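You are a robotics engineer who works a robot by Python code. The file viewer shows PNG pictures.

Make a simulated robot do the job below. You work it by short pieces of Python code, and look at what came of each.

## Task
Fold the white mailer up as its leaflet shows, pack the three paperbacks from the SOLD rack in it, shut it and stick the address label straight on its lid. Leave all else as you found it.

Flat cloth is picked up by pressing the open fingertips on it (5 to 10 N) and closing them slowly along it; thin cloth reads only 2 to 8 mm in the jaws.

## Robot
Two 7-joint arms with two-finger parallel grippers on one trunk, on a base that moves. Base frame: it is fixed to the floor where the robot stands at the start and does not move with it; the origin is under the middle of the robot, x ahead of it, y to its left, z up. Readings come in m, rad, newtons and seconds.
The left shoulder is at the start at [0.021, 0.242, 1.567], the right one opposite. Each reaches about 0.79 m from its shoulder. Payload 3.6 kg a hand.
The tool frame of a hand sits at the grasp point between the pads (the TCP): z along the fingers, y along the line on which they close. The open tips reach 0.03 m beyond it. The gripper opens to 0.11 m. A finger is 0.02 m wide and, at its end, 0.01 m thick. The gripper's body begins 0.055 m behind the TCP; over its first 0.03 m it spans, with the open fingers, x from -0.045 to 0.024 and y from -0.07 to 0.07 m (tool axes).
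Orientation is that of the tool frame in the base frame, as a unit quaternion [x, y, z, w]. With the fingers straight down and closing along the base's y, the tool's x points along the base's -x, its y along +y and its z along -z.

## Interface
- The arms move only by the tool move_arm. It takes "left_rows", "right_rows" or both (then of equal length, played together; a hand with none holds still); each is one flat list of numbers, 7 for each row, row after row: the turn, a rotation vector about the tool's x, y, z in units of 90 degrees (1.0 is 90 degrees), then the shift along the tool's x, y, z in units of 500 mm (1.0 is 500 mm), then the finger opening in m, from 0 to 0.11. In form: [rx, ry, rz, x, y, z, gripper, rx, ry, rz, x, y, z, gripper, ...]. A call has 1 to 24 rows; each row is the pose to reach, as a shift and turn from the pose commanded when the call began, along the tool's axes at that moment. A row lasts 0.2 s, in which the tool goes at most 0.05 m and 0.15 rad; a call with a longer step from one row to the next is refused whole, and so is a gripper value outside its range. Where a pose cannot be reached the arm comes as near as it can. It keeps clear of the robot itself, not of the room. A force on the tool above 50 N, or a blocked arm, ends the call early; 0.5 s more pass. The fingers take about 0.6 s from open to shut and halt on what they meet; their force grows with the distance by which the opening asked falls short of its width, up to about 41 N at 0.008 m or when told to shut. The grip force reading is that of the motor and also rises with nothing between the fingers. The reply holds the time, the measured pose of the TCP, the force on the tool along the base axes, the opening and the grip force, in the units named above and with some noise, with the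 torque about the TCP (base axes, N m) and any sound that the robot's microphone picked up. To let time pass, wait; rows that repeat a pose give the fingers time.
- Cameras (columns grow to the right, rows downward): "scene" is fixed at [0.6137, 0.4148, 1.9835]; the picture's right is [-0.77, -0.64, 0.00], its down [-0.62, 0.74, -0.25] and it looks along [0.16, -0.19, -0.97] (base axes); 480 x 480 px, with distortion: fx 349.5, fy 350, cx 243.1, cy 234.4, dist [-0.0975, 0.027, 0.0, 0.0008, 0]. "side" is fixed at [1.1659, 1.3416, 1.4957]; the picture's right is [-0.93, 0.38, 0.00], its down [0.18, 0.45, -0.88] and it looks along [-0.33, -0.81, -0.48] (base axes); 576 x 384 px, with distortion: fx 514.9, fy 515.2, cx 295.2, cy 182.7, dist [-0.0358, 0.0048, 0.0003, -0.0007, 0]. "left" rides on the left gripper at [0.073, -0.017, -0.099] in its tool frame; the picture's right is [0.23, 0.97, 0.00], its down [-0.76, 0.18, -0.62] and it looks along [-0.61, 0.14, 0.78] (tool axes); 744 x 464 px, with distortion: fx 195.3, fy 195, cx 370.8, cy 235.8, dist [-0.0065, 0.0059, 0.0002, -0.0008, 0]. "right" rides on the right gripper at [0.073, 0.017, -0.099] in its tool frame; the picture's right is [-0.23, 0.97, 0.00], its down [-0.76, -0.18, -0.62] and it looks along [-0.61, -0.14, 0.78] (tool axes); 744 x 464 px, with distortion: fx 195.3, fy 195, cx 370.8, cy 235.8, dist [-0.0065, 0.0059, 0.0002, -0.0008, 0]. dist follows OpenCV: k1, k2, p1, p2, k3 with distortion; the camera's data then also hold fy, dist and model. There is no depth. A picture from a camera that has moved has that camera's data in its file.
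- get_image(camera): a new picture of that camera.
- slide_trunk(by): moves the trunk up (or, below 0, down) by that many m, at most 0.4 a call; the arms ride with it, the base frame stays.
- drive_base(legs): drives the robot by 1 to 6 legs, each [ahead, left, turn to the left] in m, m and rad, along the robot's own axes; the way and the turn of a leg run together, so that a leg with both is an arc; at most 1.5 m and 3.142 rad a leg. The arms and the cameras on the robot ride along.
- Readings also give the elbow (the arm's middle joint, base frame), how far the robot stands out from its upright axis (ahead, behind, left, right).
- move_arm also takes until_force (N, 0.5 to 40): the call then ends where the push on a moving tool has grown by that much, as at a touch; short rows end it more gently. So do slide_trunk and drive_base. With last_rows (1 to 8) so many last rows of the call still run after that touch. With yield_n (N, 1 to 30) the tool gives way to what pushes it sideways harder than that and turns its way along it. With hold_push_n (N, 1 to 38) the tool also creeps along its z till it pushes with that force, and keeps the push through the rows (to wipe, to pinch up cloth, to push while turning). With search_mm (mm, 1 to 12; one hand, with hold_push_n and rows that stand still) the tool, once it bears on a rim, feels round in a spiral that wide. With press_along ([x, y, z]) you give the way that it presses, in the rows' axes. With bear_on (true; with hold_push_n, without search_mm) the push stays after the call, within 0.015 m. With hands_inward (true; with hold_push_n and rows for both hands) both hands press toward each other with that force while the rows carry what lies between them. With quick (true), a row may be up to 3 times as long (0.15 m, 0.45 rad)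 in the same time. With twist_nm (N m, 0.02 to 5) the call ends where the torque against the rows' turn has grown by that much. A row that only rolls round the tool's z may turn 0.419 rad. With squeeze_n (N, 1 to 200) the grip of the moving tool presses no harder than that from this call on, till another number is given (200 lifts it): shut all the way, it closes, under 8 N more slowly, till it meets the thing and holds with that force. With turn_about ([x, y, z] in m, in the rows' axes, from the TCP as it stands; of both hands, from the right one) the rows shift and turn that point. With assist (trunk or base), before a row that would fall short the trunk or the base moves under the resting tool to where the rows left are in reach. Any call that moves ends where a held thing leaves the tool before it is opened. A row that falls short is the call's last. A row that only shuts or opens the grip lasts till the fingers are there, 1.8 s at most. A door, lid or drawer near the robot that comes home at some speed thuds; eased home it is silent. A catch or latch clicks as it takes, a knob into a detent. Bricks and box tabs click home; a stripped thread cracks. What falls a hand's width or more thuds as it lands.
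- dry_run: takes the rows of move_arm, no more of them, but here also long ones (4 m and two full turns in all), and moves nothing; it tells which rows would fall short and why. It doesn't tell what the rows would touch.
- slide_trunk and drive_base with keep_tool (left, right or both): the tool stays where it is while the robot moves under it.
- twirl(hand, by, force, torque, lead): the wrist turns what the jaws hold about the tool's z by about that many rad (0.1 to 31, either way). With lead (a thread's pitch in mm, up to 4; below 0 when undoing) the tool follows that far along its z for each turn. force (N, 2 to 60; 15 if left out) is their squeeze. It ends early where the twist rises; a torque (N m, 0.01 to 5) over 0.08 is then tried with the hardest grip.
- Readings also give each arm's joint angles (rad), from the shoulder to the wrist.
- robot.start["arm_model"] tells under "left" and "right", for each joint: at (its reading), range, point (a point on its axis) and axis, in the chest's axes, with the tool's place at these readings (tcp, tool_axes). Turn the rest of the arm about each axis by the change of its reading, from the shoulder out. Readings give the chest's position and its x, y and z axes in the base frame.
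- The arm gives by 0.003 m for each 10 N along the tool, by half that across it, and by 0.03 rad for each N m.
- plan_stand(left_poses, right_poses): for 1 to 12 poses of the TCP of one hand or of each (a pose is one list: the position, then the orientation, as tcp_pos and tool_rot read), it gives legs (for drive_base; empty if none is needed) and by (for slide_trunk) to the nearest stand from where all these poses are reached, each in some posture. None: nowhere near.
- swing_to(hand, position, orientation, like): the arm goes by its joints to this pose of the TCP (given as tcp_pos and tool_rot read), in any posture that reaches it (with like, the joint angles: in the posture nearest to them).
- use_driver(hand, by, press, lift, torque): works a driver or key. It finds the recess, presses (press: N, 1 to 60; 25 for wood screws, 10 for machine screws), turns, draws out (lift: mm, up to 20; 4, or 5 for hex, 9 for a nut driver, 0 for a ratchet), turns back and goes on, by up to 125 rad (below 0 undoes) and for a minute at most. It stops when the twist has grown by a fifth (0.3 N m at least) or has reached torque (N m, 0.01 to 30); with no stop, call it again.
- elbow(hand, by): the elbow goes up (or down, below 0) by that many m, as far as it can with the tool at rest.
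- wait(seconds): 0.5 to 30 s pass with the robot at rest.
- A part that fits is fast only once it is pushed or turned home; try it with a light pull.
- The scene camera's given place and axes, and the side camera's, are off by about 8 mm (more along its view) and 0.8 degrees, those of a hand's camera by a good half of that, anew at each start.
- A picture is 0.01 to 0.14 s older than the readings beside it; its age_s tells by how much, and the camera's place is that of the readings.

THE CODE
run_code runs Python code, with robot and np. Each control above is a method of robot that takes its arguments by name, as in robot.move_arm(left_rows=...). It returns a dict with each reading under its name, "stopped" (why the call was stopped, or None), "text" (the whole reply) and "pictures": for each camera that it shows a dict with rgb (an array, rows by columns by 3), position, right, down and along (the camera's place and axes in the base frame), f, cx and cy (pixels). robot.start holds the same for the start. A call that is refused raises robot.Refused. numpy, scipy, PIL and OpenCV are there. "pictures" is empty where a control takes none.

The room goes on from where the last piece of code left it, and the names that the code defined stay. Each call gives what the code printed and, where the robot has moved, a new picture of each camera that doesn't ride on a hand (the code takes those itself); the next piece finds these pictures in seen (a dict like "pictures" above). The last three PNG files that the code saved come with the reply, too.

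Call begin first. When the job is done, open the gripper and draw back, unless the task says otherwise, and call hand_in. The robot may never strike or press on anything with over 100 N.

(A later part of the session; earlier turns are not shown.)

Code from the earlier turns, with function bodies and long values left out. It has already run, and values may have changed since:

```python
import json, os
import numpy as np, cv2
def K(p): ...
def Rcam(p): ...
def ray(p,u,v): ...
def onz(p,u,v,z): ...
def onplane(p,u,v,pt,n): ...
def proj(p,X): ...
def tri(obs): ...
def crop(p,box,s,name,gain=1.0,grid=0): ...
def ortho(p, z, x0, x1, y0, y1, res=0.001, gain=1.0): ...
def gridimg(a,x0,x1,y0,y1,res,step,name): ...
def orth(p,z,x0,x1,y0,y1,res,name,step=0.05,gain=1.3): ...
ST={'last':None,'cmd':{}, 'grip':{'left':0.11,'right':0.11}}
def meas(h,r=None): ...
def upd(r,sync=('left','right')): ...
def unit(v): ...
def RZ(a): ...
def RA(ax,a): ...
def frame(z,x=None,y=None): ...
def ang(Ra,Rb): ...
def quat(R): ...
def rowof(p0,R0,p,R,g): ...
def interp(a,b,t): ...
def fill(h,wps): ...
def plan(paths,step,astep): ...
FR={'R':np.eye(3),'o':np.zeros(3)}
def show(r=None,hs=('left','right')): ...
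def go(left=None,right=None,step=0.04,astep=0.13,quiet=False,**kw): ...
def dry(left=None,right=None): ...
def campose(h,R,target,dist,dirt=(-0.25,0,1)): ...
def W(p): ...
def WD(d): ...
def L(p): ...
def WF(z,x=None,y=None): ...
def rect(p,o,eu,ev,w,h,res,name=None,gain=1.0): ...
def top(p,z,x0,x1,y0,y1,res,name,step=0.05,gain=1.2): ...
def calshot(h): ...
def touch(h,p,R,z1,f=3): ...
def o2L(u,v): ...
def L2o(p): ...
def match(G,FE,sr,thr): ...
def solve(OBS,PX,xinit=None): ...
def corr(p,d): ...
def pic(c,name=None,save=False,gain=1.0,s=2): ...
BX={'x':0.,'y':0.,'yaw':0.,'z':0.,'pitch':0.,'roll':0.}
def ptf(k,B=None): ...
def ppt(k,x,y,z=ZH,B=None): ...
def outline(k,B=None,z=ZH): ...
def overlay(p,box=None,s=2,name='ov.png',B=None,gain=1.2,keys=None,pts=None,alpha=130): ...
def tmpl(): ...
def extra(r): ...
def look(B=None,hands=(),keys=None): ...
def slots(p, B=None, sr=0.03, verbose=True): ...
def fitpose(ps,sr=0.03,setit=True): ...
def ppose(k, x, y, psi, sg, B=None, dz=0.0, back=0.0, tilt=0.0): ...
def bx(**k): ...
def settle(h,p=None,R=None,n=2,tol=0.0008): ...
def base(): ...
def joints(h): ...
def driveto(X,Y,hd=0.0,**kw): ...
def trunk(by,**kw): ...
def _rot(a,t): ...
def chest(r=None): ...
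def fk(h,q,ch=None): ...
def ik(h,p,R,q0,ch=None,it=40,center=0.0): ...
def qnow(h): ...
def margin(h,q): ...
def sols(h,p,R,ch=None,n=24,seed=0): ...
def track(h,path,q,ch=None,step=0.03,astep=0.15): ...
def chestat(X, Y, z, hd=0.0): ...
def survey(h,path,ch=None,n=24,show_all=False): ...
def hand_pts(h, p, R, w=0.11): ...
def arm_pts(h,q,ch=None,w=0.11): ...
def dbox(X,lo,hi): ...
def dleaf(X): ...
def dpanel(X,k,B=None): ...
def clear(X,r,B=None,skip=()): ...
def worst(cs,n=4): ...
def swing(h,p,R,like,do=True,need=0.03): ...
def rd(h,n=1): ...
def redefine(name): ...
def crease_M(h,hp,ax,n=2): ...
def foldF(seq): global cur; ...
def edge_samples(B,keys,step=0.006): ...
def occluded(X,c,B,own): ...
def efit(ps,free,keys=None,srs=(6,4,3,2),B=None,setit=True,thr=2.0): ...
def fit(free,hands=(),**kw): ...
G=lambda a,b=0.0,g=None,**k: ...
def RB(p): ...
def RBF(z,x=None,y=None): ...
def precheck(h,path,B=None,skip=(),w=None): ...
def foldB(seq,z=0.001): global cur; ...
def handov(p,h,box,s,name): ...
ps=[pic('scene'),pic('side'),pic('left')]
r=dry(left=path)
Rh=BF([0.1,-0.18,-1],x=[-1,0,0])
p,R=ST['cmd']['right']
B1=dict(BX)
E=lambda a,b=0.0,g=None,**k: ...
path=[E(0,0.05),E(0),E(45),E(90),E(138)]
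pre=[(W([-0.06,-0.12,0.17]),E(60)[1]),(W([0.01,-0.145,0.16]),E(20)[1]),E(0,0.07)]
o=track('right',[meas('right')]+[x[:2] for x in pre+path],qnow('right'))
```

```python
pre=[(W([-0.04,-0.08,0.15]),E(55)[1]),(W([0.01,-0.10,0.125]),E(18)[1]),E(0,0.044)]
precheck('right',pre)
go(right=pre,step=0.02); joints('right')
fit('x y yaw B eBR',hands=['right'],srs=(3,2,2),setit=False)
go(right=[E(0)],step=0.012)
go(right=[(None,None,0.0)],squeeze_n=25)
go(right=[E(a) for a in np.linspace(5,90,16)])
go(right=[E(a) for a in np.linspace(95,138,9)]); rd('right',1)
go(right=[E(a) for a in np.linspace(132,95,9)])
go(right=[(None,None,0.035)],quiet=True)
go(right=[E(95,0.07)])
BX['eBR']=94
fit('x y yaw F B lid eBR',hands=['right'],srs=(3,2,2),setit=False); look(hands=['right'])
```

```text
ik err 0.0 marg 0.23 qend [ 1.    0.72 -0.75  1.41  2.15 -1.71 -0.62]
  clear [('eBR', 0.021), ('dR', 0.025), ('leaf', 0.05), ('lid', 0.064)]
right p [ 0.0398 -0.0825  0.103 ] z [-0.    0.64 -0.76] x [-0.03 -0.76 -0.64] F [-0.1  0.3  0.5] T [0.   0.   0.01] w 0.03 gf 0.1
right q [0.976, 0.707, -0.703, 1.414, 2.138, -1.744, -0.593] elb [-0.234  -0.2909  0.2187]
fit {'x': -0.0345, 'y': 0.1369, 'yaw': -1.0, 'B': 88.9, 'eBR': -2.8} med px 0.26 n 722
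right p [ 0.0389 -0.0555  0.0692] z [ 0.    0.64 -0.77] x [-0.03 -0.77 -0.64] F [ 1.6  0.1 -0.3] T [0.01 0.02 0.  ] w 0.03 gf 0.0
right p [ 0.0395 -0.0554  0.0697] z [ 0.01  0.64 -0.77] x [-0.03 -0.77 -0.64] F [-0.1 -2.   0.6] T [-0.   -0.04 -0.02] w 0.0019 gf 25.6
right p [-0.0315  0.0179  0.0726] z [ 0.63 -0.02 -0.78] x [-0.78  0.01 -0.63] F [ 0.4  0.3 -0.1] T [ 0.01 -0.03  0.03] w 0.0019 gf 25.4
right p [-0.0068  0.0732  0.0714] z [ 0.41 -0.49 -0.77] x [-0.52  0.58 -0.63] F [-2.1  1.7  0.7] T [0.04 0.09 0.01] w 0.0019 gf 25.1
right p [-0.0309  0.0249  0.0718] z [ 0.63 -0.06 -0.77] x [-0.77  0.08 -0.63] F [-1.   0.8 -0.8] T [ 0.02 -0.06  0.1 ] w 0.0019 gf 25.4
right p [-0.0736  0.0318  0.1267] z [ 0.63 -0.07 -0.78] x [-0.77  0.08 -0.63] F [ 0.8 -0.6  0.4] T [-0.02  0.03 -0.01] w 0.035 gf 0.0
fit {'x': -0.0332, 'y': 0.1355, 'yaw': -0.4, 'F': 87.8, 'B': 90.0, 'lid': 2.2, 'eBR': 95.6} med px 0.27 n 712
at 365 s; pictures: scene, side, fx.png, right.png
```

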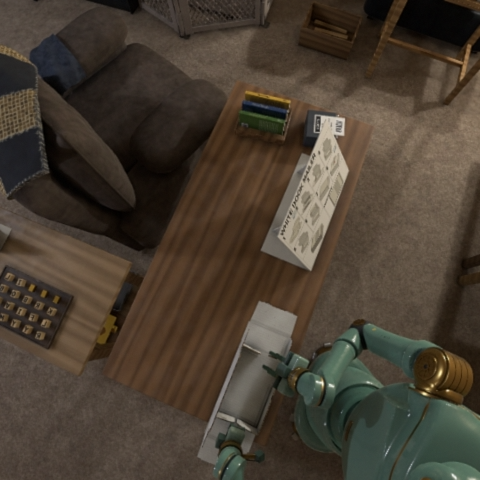

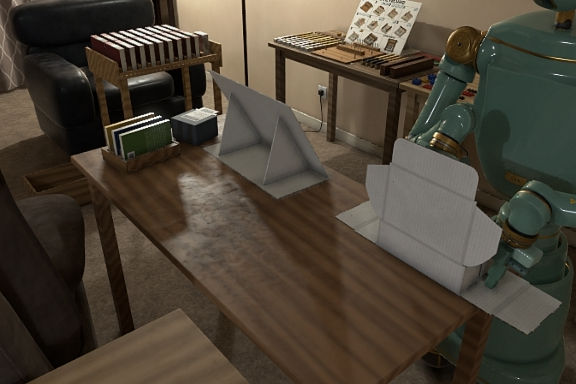

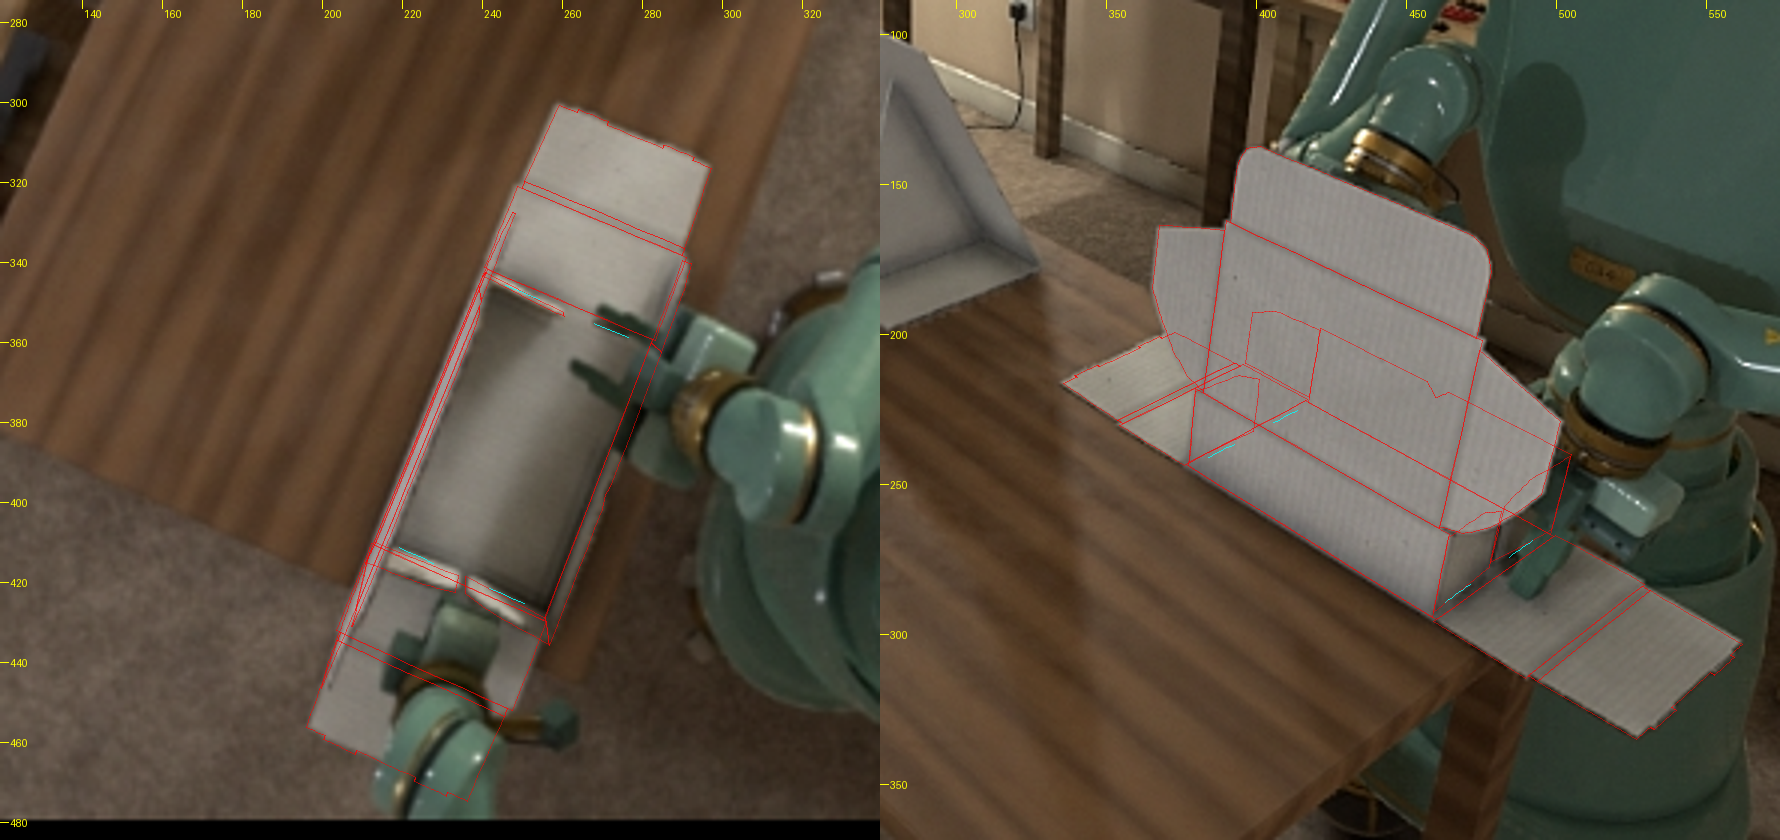

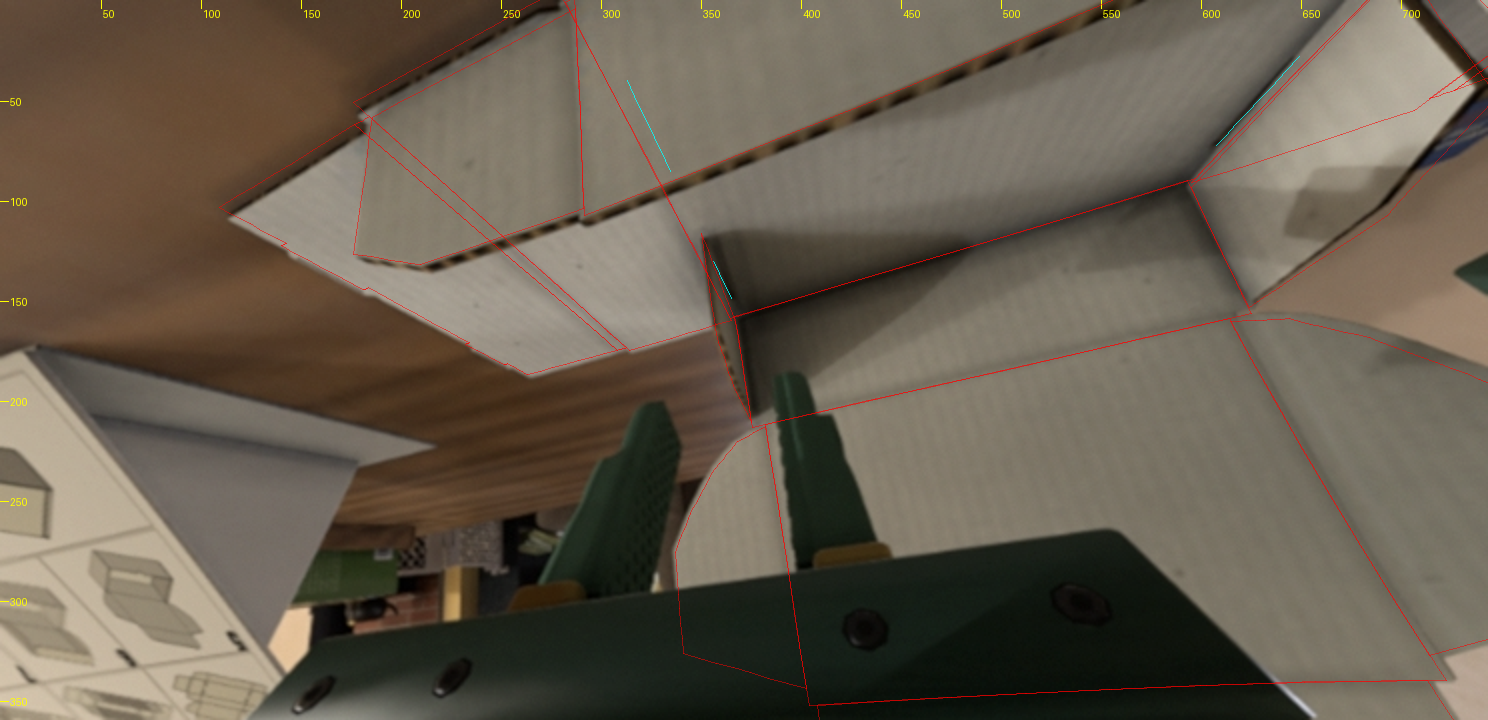

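```python
fit('x y yaw eBR',hands=['right'],srs=(3,2,2)); B1=dict(BX)
E=lambda a,b=0.0,g=None,**k: ppose('eFR',-0.118,-0.163,-12,-1,dict(B1,eFR=a,**k),back=b)+(g,)
path=[(W([-0.10,-0.01,0.16]),BF([0.1,0.0,-1],x=[-0.6,-1,0]),0.03),E(0,0.06,0.03),E(0),E(45),E(90),E(138)]
precheck('right',path[:2])
r=dry(right=path)
if 'every row' in r['text']:
    go(right=path[:2],quiet=True); go(right=[E(0,0.02),E(0,0.001)],step=0.012)
    go(right=[(None,None,0.0)],squeeze_n=25)
    go(right=[E(a) for a in np.linspace(5,90,16)])
    go(right=[E(a) for a in np.linspace(95,138,9)]); rd('right',1)
    go(right=[E(a) for a in np.linspace(132,95,9)])
    go(right=[(None,None,0.035)],quiet=True)
    go(right=[E(95,0.07)])
    BX['eFR']=95
    fit('x y yaw F B lid eBR eFR',hands=['right'],srs=(3,2,2)); look(hands=['right'])
```

```text
fit {'x': -0.0338, 'y': 0.1356, 'yaw': -0.3, 'eBR': 95.2} med px 0.39 n 683
  ik err 0.0 marg 0.08 qend [ 1.36  0.57 -1.35  2.12  2.24 -2.53  0.92]
  clear [('eFR', 0.033), ('F', 0.04), ('eBR', 0.045), ('dR', 0.076)]
dry: right hand would fall short: row 5, 6 (row 5: the arm would meet the robot's body; short by 0.008 m and 1.518 rad; another posture of the arm reaches the last pose; with assist the robot looks for a place from which the rows are in reach)
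at 365 s; pictures: scene, side
```

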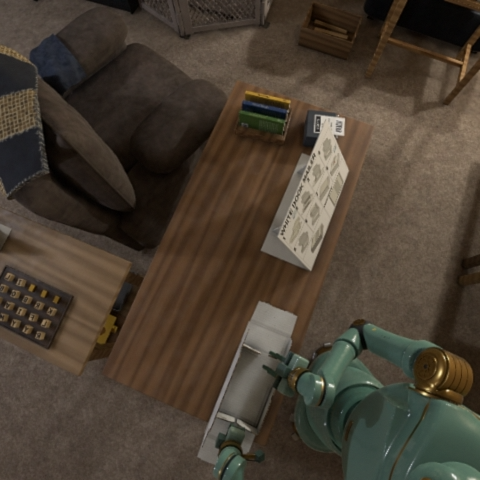

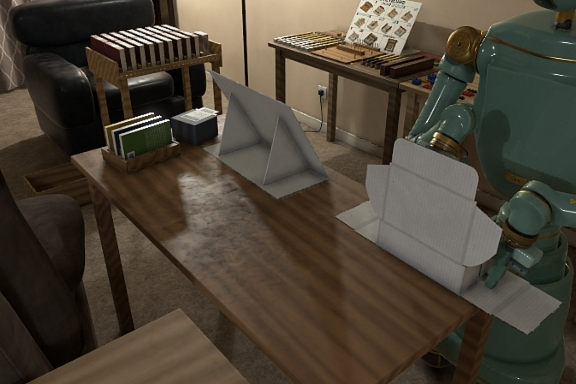

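```python
go(right=path[:2]); joints('right')
r=dry(right=path[2:])
if 'every row' in r['text']:
    go(right=[E(0,0.02),E(0,0.001)],step=0.012)
    go(right=[(None,None,0.0)],squeeze_n=25)
    go(right=[E(a) for a in np.linspace(5,90,16)])
    go(right=[E(a) for a in np.linspace(95,138,9)]); rd('right',1)
    go(right=[E(a) for a in np.linspace(132,95,9)])
    go(right=[(None,None,0.035)],quiet=True)
    go(right=[E(95,0.07)])
    BX['eFR']=95
    fit('x y yaw F B lid eBR eFR',hands=['right'],srs=(3,2,2)); look(hands=['right'])
```

```text
right p [-0.1121 -0.0085  0.1314] z [ 0.02 -0.21 -0.98] x [-0.01 -0.98  0.21] F [-0.2  0.2  0.2] T [-0.02 -0.   -0.01] w 0.03 gf 0.0
right q [1.496, 0.585, -1.503, 2.117, 2.157, -2.307, 0.796] elb [-0.1554 -0.2513  0.3094]
dry: every row is in reach
right p [-0.1138 -0.0231  0.0731] z [ 0.02 -0.21 -0.98] x [-0.01 -0.98  0.21] F [ 0.3  0.1 -0.5] T [-0.03 -0.   -0.01] w 0.03 gf 0.0
right p [-0.1135 -0.0229  0.0731] z [ 0.02 -0.21 -0.98] x [-0.01 -0.98  0.21] F [0.7 1.1 1.6] T [ 0.06 -0.04 -0.05] w 0.0021 gf 26.9
right p [-0.0721  0.0195  0.0738] z [ 0.24 -0.   -0.97] x [ 0.97 -0.02  0.24] F [2.5 2.1 2.8] T [-0.05 -0.02 -0.15] w 0.0021 gf 27.0
right p [-0.084   0.0486  0.0728] z [ 0.17  0.15 -0.97] x [0.66 0.72 0.22] F [1.6 4.3 0. ] T [-0.02 -0.14 -0.13] w 0.0021 gf 27.2
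right p [-0.071   0.0225  0.0732] z [ 0.23  0.01 -0.97] x [0.97 0.07 0.23] F [ 1.7  1.8 -0.7] T [ 0.08 -0.07 -0.15] w 0.002 gf 26.8
right p [-0.0889  0.0193  0.1416] z [ 0.24  0.02 -0.97] x [0.97 0.07 0.24] F [-0.3 -0.  -0.5] T [-0.    0.02  0.01] w 0.035 gf 0.1
fit {'x': -0.0341, 'y': 0.1341, 'yaw': -0.7, 'F': 89.3, 'B': 88.9, 'lid': 3.8, 'eBR': 93.6, 'eFR': 98.6} med px 0.27 n 738
at 384 s; pictures: scene, side, fx.png, right.png
```

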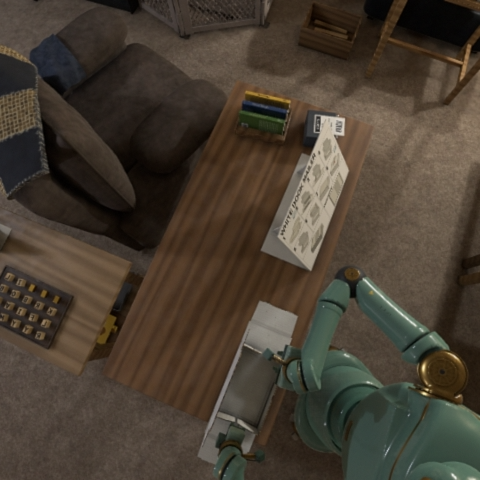

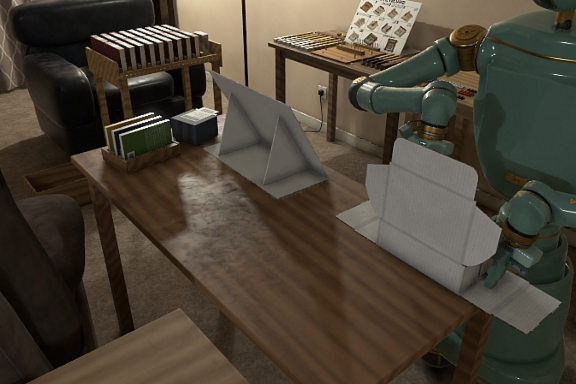

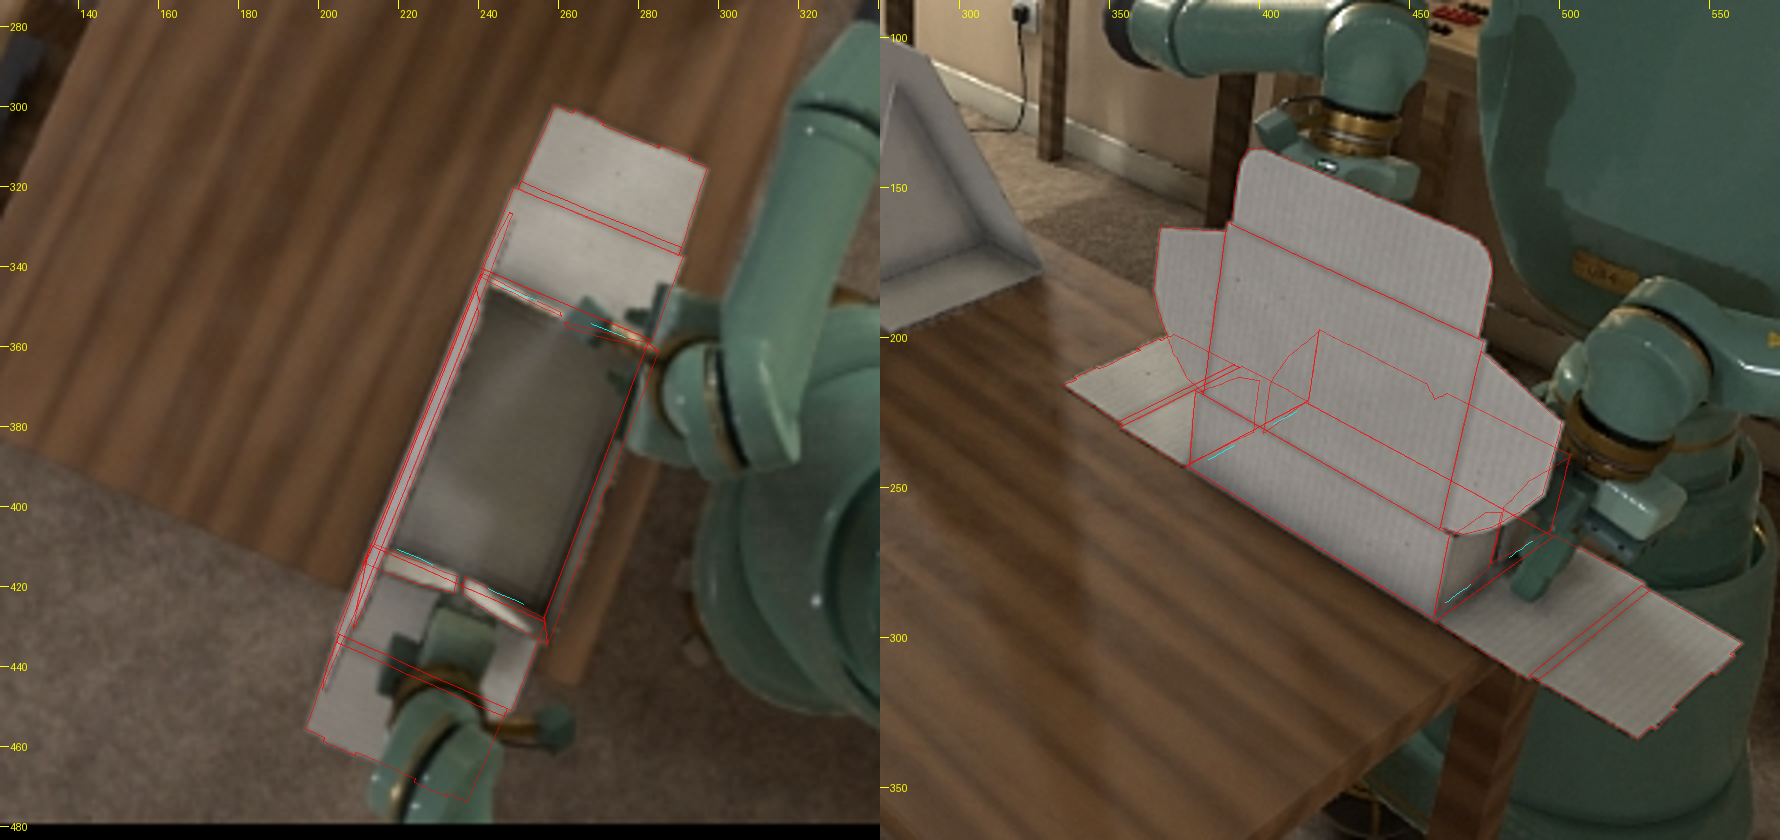

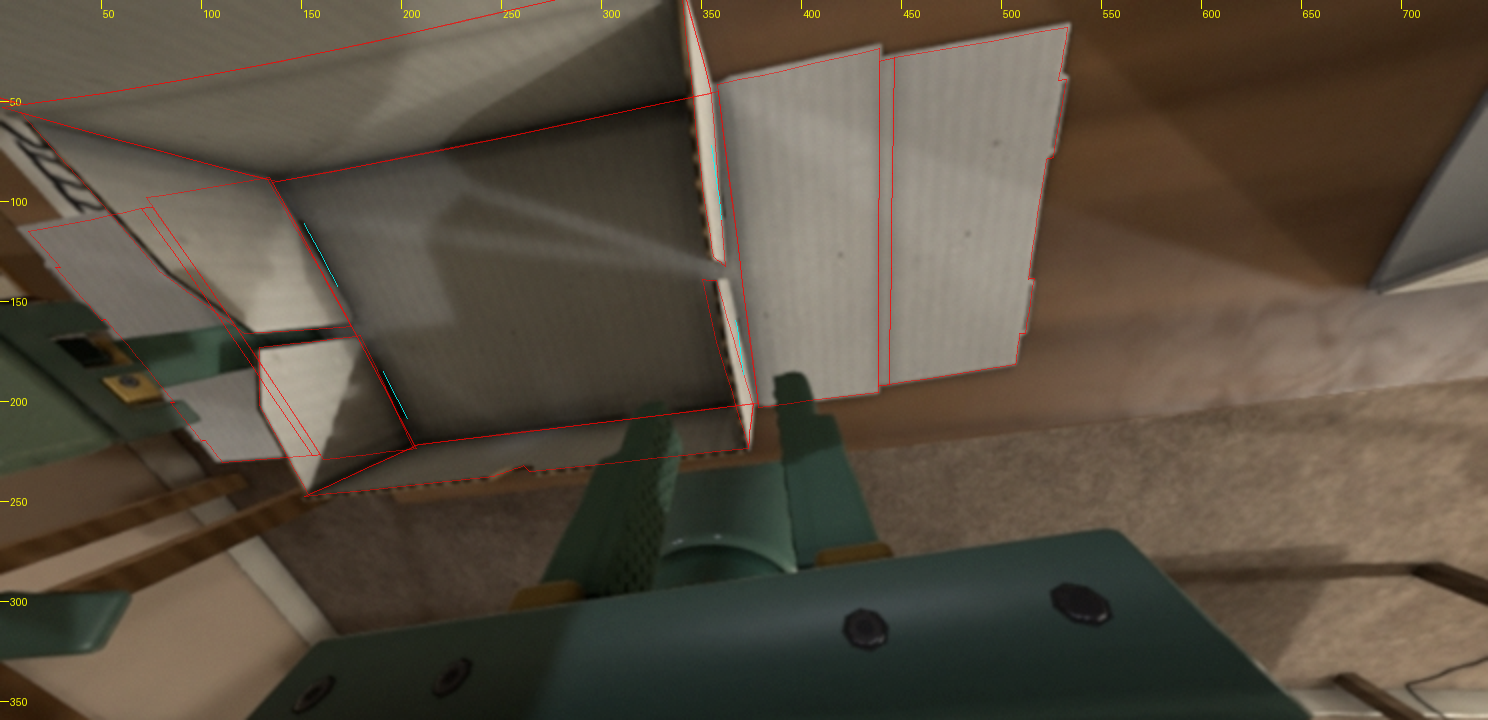

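```python
BX['eFR']=95
Rp=BF([0.7,0.25,-0.65],x=[-0.5,0,-1])
go(right=[(W([-0.10,0.02,0.18]),BF([0.2,0.0,-1],x=[0,-1,0])),(W([-0.10,0.04,0.22]),BF([0.3,0.1,-1],x=[-1,-0.3,0]),0.0)])
def lidpt(th,h=0.205): return BP(0.0755+h*np.sin(np.radians(th))-0.008,0.04,0.003+h*np.cos(np.radians(th)))
path=[(tipP(lidpt(t),Rp),Rp) for t in (-10,-3,5,12,18,24)]
precheck('right',path[:1]); r=dry(right=path)
if 'every row' in r['text']:
    go(right=path[:1],quiet=True); go(right=path[1:],step=0.012); look(); os.rename('fx.png','fx0.png')
    go(right=path[::-1][1:],step=0.012)
    fit('x y yaw B lid',srs=(4,3,2)); look()
```

```text
right p [-0.1001  0.0399  0.2203] z [ 0.29  0.1  -0.95] x [-0.92 -0.26 -0.3 ] F [ 0.2 -0.4  0.3] T [-0.01  0.04  0.  ] w 0.0 gf 0.6
  ik err 0.0 marg 0.22 qend [ 1.62  0.29 -1.55  2.09  1.18 -1.84  2.2 ]
  clear [('lid', 0.031), ('T', 0.033), ('dL', 0.071), ('dR', 0.104)]
dry: every row is in reach
right p [0.0944 0.1654 0.2089] z [ 0.71  0.25 -0.66] x [-0.67 -0.06 -0.74] F [-0.4  0.2 -0.4] T [0.01 0.04 0.03] w 0.0 gf 0.1
right p [-0.0236  0.1651  0.2247] z [ 0.71  0.24 -0.66] x [-0.67 -0.06 -0.74] F [ 0.4  0.4 -0.1] T [-0.03  0.01  0.  ] w 0.0 gf 0.3
fit {'x': -0.0347, 'y': 0.135, 'yaw': -0.8, 'B': 84.2, 'lid': 7.6} med px 0.27 n 446
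at 397 s; pictures: scene, side, fx0.png, fx.png
```

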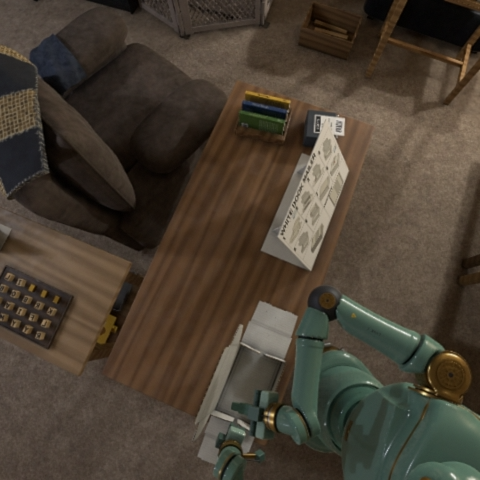

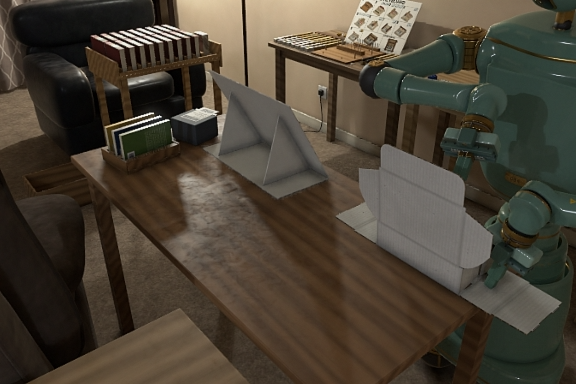

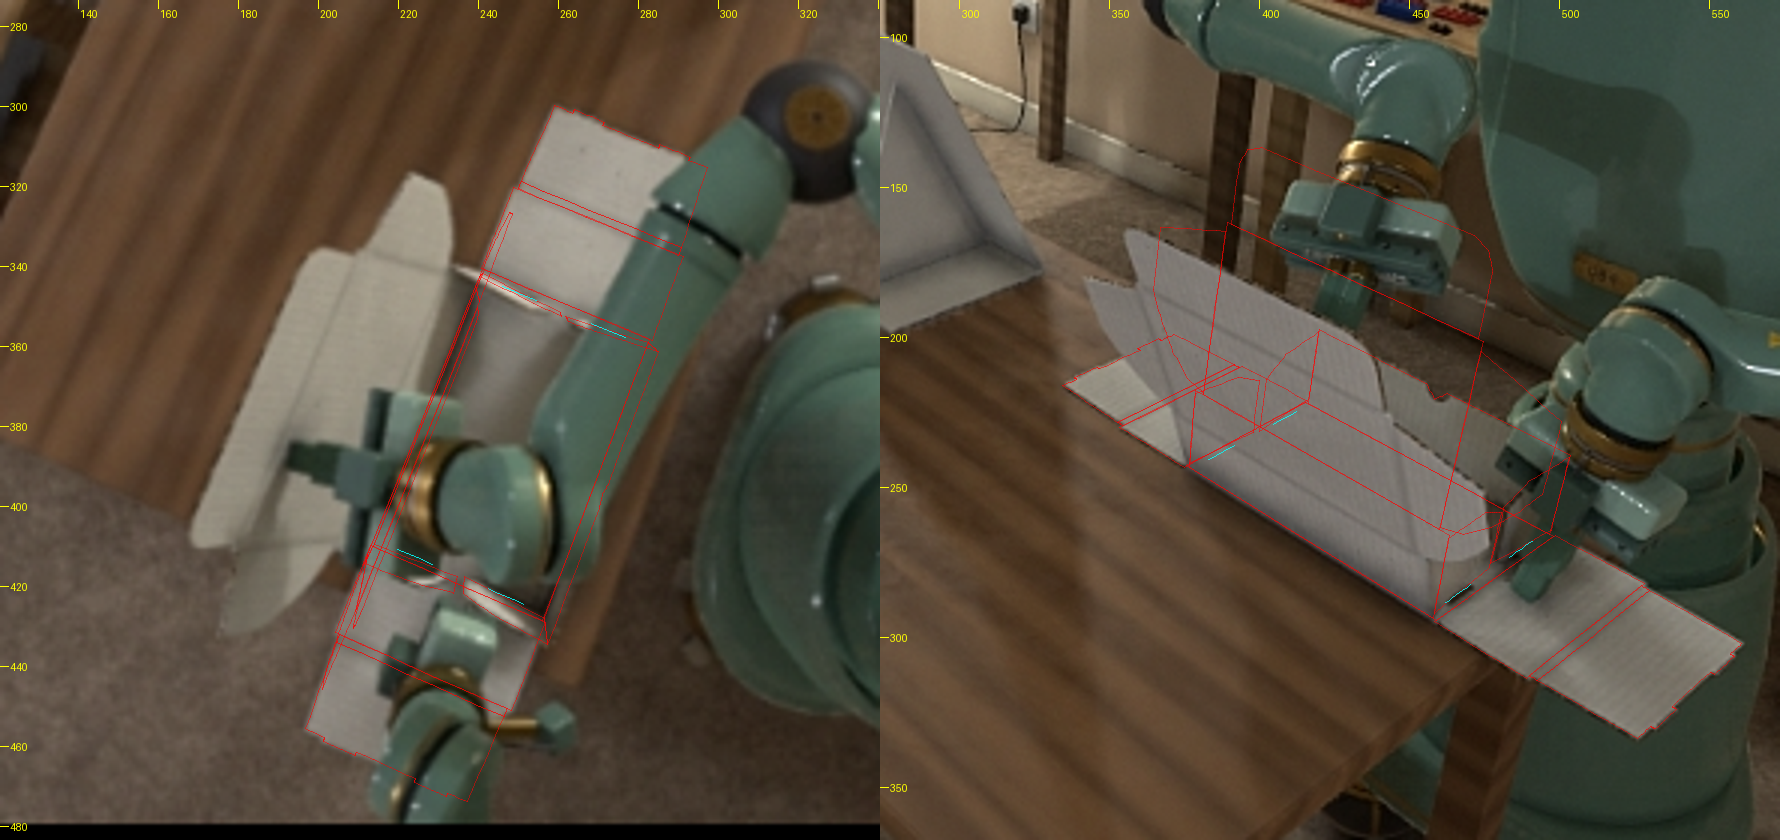

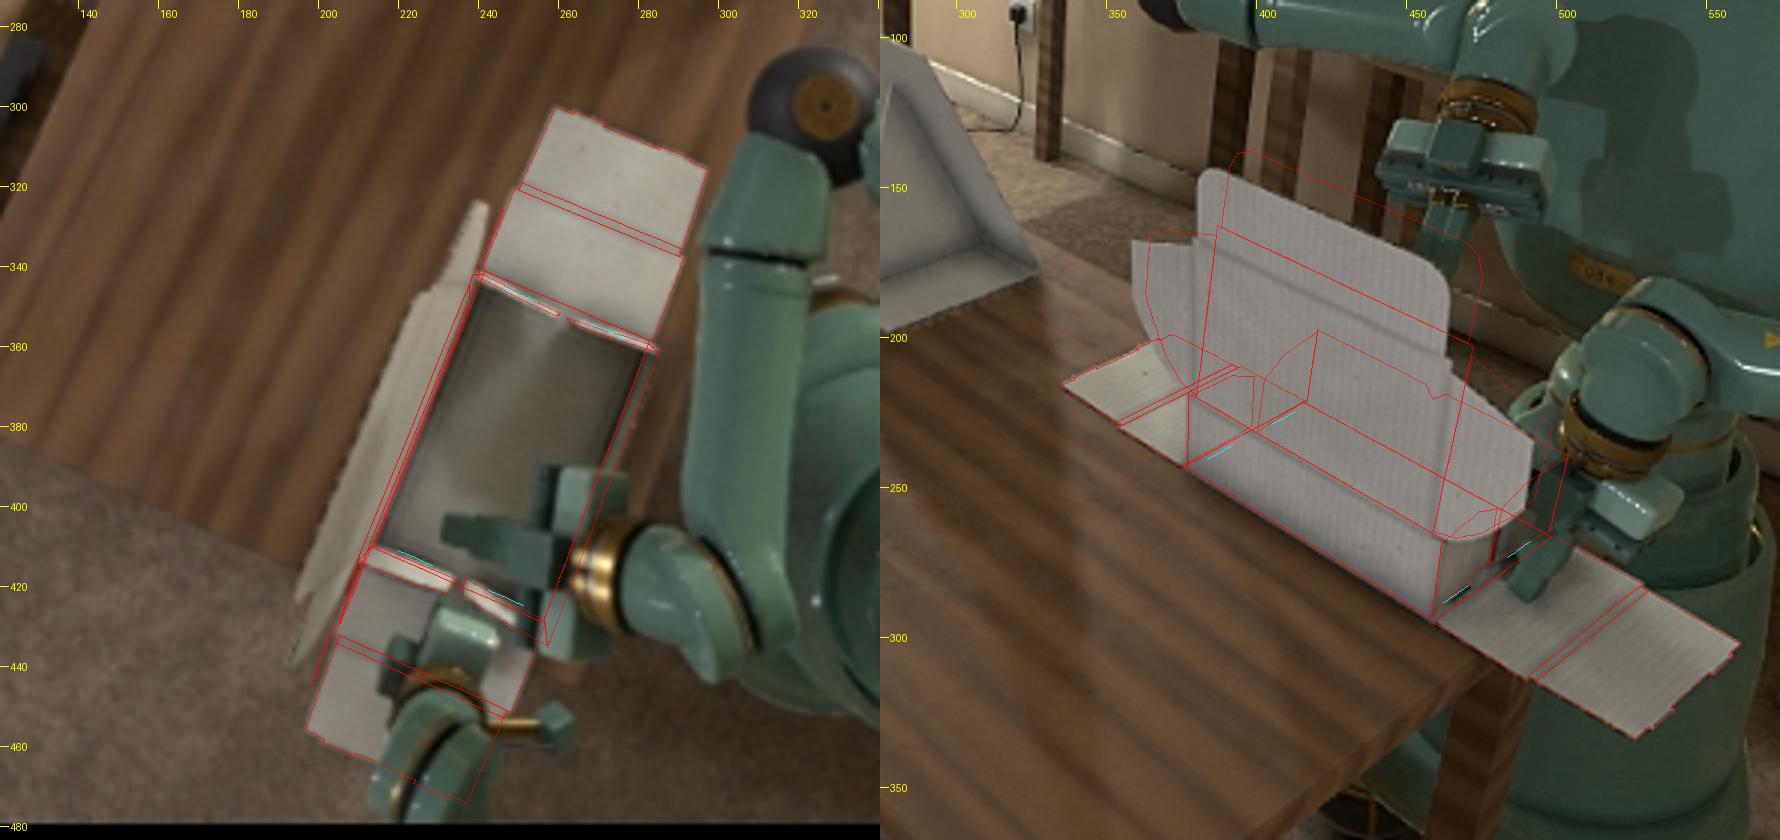

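```python
BX.update(B=85,lid=-2)
fit('x y yaw B lid',srs=(5,3,2),hands=['right']); look(hands=['right'])
```

```text
fit {'x': -0.0347, 'y': 0.1343, 'yaw': -0.8, 'B': 86.1, 'lid': -4.5} med px 0.29 n 626
at 397 s; pictures: fx.png, right.png
```

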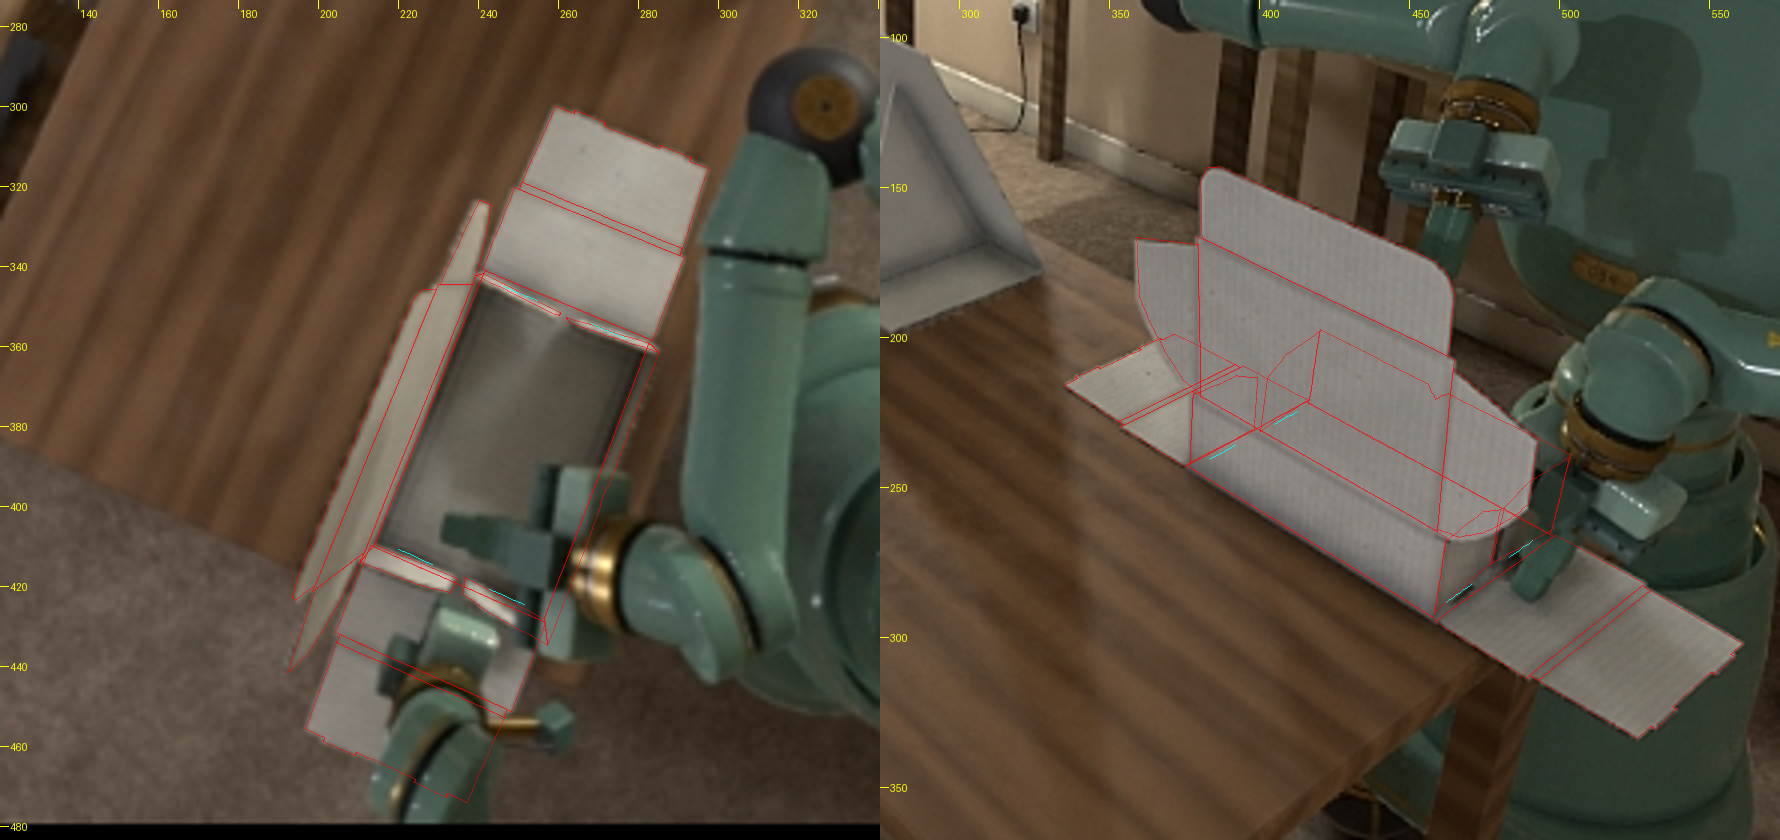

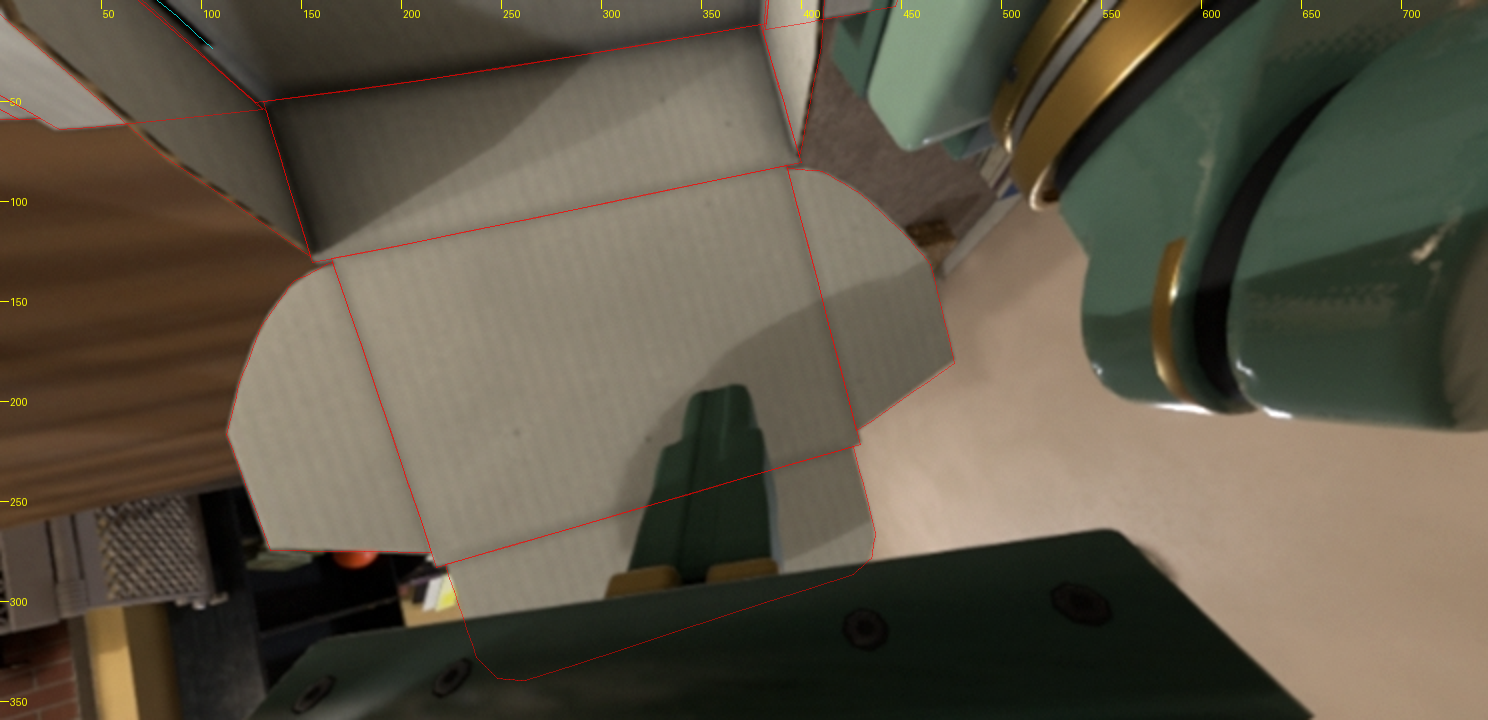

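```python
h13=r'''
def wingpose(s,tau,C,w,x=0.0,B=None):
    # s=+1 left wing, -1 right. C=(y,z): pad-side corner of the inner (upper) fingertip, y measured outward
    t=np.radians(tau); zt=np.array([0,-s*np.sin(t),-np.cos(t)]); out=np.array([0,s*np.cos(t),-np.sin(t)])
    R=BF(zt,x=[-1,0,0],B=B); tip=np.array([x,s*C[0],C[1]])+out*w/2
    return (tipP(BP(*tip,B=B),R),R,w)
def onpanel(tau,org,dirang,d):
    # pad corner that lets the inner fingertip touch the outer face of a panel starting at org, pointing dirang (deg from outward)
    a=np.radians(dirang); e=np.array([np.cos(a),np.sin(a)]); n=np.array([np.sin(a),-np.cos(a)]); t=np.radians(tau); out=np.array([np.cos(t),-np.sin(t)])
    c=np.array(org)+e*d+n*(0.0015+0.005*abs(out@n)); return c+out*0.005
def rollorg(r): a=np.radians(90+r/2); return np.array([0.121,0.0755])+0.0065*np.array([np.cos(a),np.sin(a)])
WW=0.055
def raise_path(s,phis,tau=55,rad=0.135): return [wingpose(s,tau,onpanel(tau,(0.121,0.0015),f,rad),WW) for f in phis]
def roll_path(s,rs):
    return [wingpose(s,55-25*r/90,onpanel(55-25*r/90,rollorg(r),90+r,0.054-0.011*r/90),WW) for r in rs]
def down_path(s,us,ya=0.1235):
    out=[]
    for u in us:
        tau=30*(1-u); t=np.radians(tau); zc=0.0815+(0.037-0.0815)*u
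        out.append(wingpose(s,tau,(ya-WW*np.cos(t),zc),WW))
    return out
'''
open('helper.py','a').write(h13); exec(h13)
p,R=ST['cmd']['left']
go(left=[(p+[0,0,0.02],R),(p+WD([-0.03,0.05,0.12]),R)])
Rh=BF([0,0.25,-1],x=[0,-1,0])
go(right=[(W([-0.07,0.05,0.20]),BF([0.2,0.2,-1],x=[-1,-0.6,0])),(tipP(BP(-0.01,-0.045,0.12),Rh),Rh,0.07)])
print(worst([clear(*hand_pts('right',tipP(BP(-0.005,-0.04,0.003),Rh),Rh,0.07),skip=('base',))]))
press('right',BP(-0.005,-0.04,0.004),Rh,f=14,g=0.07)
allp=raise_path(1,[-14,0,20,40,60,80,90])+roll_path(1,[10,30,50,70,88])+down_path(1,[0,0.3,0.6,1])
for p,R,g in allp: print(L(p)-[BX['x'],BX['y'],0],FR['R'].T@R[:,2])
pre=[(W([-0.06,0.44,0.12]),allp[0][1],WW),(allp[0][0]+WD([0,0.05,0.04]),None),(allp[0][0]+WD([0,0.03,0.0]),None)]
precheck('left',pre+allp[:1]); dry(left=pre+allp)
```

```text
left p [-0.0633  0.337   0.1514] z [ 0.1  -0.18 -0.98] x [-0.99 -0.   -0.1 ] F [ 0.1 -0.3  0.3] T [-0.03  0.02 -0.02] w 0.0001 gf 7.3
right p [-0.0453  0.0806  0.1497] z [-0.    0.24 -0.97] x [-0.01 -0.97 -0.24] F [ 0.2  0.2 -0.1] T [0.02 0.02 0.  ] w 0.0704 gf 0.1
[('table', 0.002), ('F', 0.011), ('lid', 0.018), ('B', 0.021)]
  >> stopped in row 5 (right hand): the force on the tool changed by as much as was asked; the commanded pose now lies on the row's line, as far along as the tool got
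right p [-0.0395  0.0867  0.034 ] z [ 0.    0.25 -0.97] x [-0.01 -0.97 -0.25] F [-2.3 -1.7 13.5] T [-0.1   0.11 -0.01] w 0.0705 gf 0.8
[ 0.004   0.294  -0.0452] [-0.011  -0.8191 -0.5736]
[ 0.004   0.2992 -0.0135] [-0.011  -0.8191 -0.5736]
[0.0039 0.2932 0.0323] [-0.011  -0.8191 -0.5736]
[0.0037 0.2718 0.0739] [-0.011  -0.8191 -0.5736]
[0.0032 0.2369 0.106 ] [-0.011  -0.8191 -0.5736]
[0.0026 0.1926 0.1242] [-0.011  -0.8191 -0.5736]
[0.0023 0.1686 0.1271] [-0.011  -0.8191 -0.5736]
[0.0021 0.1586 0.1273] [-0.0106 -0.7903 -0.6126]
[0.0019 0.1406 0.1236] [-0.0098 -0.7273 -0.6862]
[0.0017 0.1268 0.1146] [-0.0089 -0.6575 -0.7534]
[0.0016 0.1194 0.1045] [-0.0078 -0.5814 -0.8136]
[0.0016 0.1166 0.0949] [-0.0068 -0.5083 -0.8611]
[0.0015 0.1147 0.0937] [-0.0067 -0.5    -0.866 ]
[0.0015 0.1086 0.0863] [-0.0048 -0.3583 -0.9336]
[0.0014 0.1028 0.0784] [-0.0028 -0.2079 -0.9781]
[0.0013 0.096  0.067 ] [ 0.  0. -1.]
Traceback (most recent call last):
  File "code57", line 34, in <module>
    precheck('left',pre+allp[:1]); dry(left=pre+allp)
    ~~~~~~~~^^^^^^^^^^^^^^^^^^^^^
AttributeError: 'NoneType' object has no attribute 'T'
at 406 s; pictures: scene, side
```

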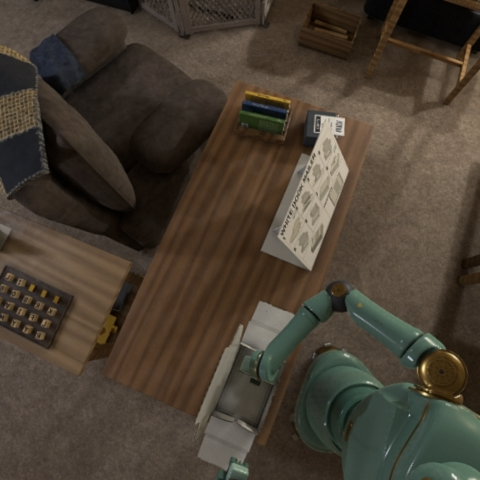

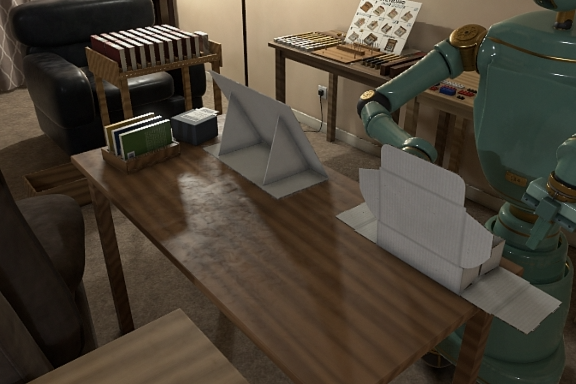

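```python
open('helper.py','a').write(r'''
def precheck(h,path,B=None,skip=(),w=None,arm=False):
    f=fill(h,path); o=track(h,[meas(h)]+[(x[0],x[1]) for x in f[1:]],qnow(h))
    print('  ik err',round(max(x[1] for x in o),3),'marg',round(min(x[2] for x in o),2),'qend',o[-1][0].round(2))
    rows=plan({h:path},0.02,0.1)[h]
    print('  clear',worst([clear(*hand_pts(h,p,R,g if w is None else w),B,skip) for p,R,g in rows]))
    if arm: print('  arm',worst([clear(*[a[-14:] for a in arm_pts(h,x[0])],B,skip) for x in o]))
'''); redefine('precheck')
pre=[(W([-0.05,0.48,0.12]),allp[0][1],WW),(allp[0][0]+WD([0,0.05,0.04]),None),(allp[0][0]+WD([0,0.035,0.0]),None)]
precheck('left',pre+allp[:1]); dry(left=pre+allp)
```

```text
ik err 0.0 marg 0.1 qend [ 0.68  0.76 -0.72  1.05  2.44 -1.57  0.2 ]
  clear [('IL', 0.004), ('ML', 0.058), ('SL', 0.063), ('eFL', 0.084)]
dry: every row is in reach
at 406 s; pictures: scene, side
```

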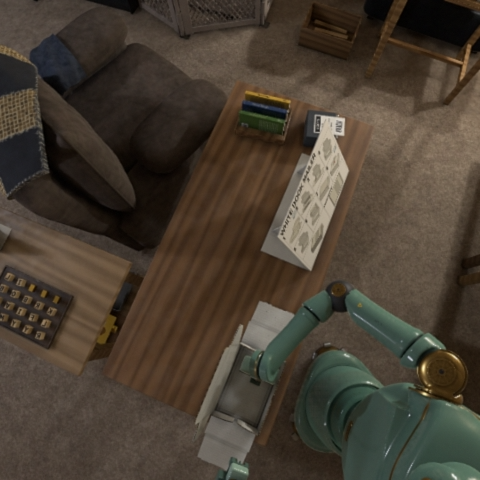

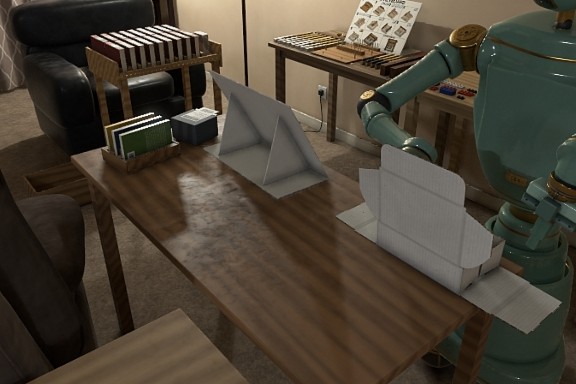

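```python
go(left=pre+allp[:1],step=0.025)
go(left=raise_path(1,np.arange(-10,31,4)))
go(left=raise_path(1,np.arange(34,71,4))); show(hs=['right'])
BX.update(SL=62,ML=8,IL=8)
fit('x y yaw SL ML IL',srs=(6,4,2),hands=['left']); look(hands=['left','right'])
```

```text
left p [-0.0303  0.4292 -0.0471] z [-0.01 -0.82 -0.58] x [-1.    0.01  0.  ] F [0.2 0.4 0.5] T [-0.01  0.03 -0.04] w 0.0552 gf 0.0
left p [-0.0309  0.4187  0.0525] z [-0.01 -0.82 -0.58] x [-1.    0.01  0.  ] F [-0.8  0.4 -1.9] T [ 0.07 -0.03 -0.03] w 0.0549 gf 0.1
left p [-0.0302  0.351   0.1143] z [-0.01 -0.82 -0.57] x [-1.    0.01 -0.  ] F [0.5 1.3 1.5] T [-0.03  0.01 -0.01] w 0.0551 gf 0.0
right p [-0.0395  0.0868  0.034 ] z [ 0.    0.25 -0.97] x [-0.01 -0.97 -0.25] F [-2.3 -1.6 14.4] T [-0.07  0.19 -0.01] w 0.0705 gf 0.3
fit {'x': -0.035, 'y': 0.135, 'yaw': -0.7, 'SL': 58.3, 'ML': 49.7, 'IL': -29.1} med px 0.39 n 701
at 415 s; pictures: scene, side, fx.png, left.png, right.png
```

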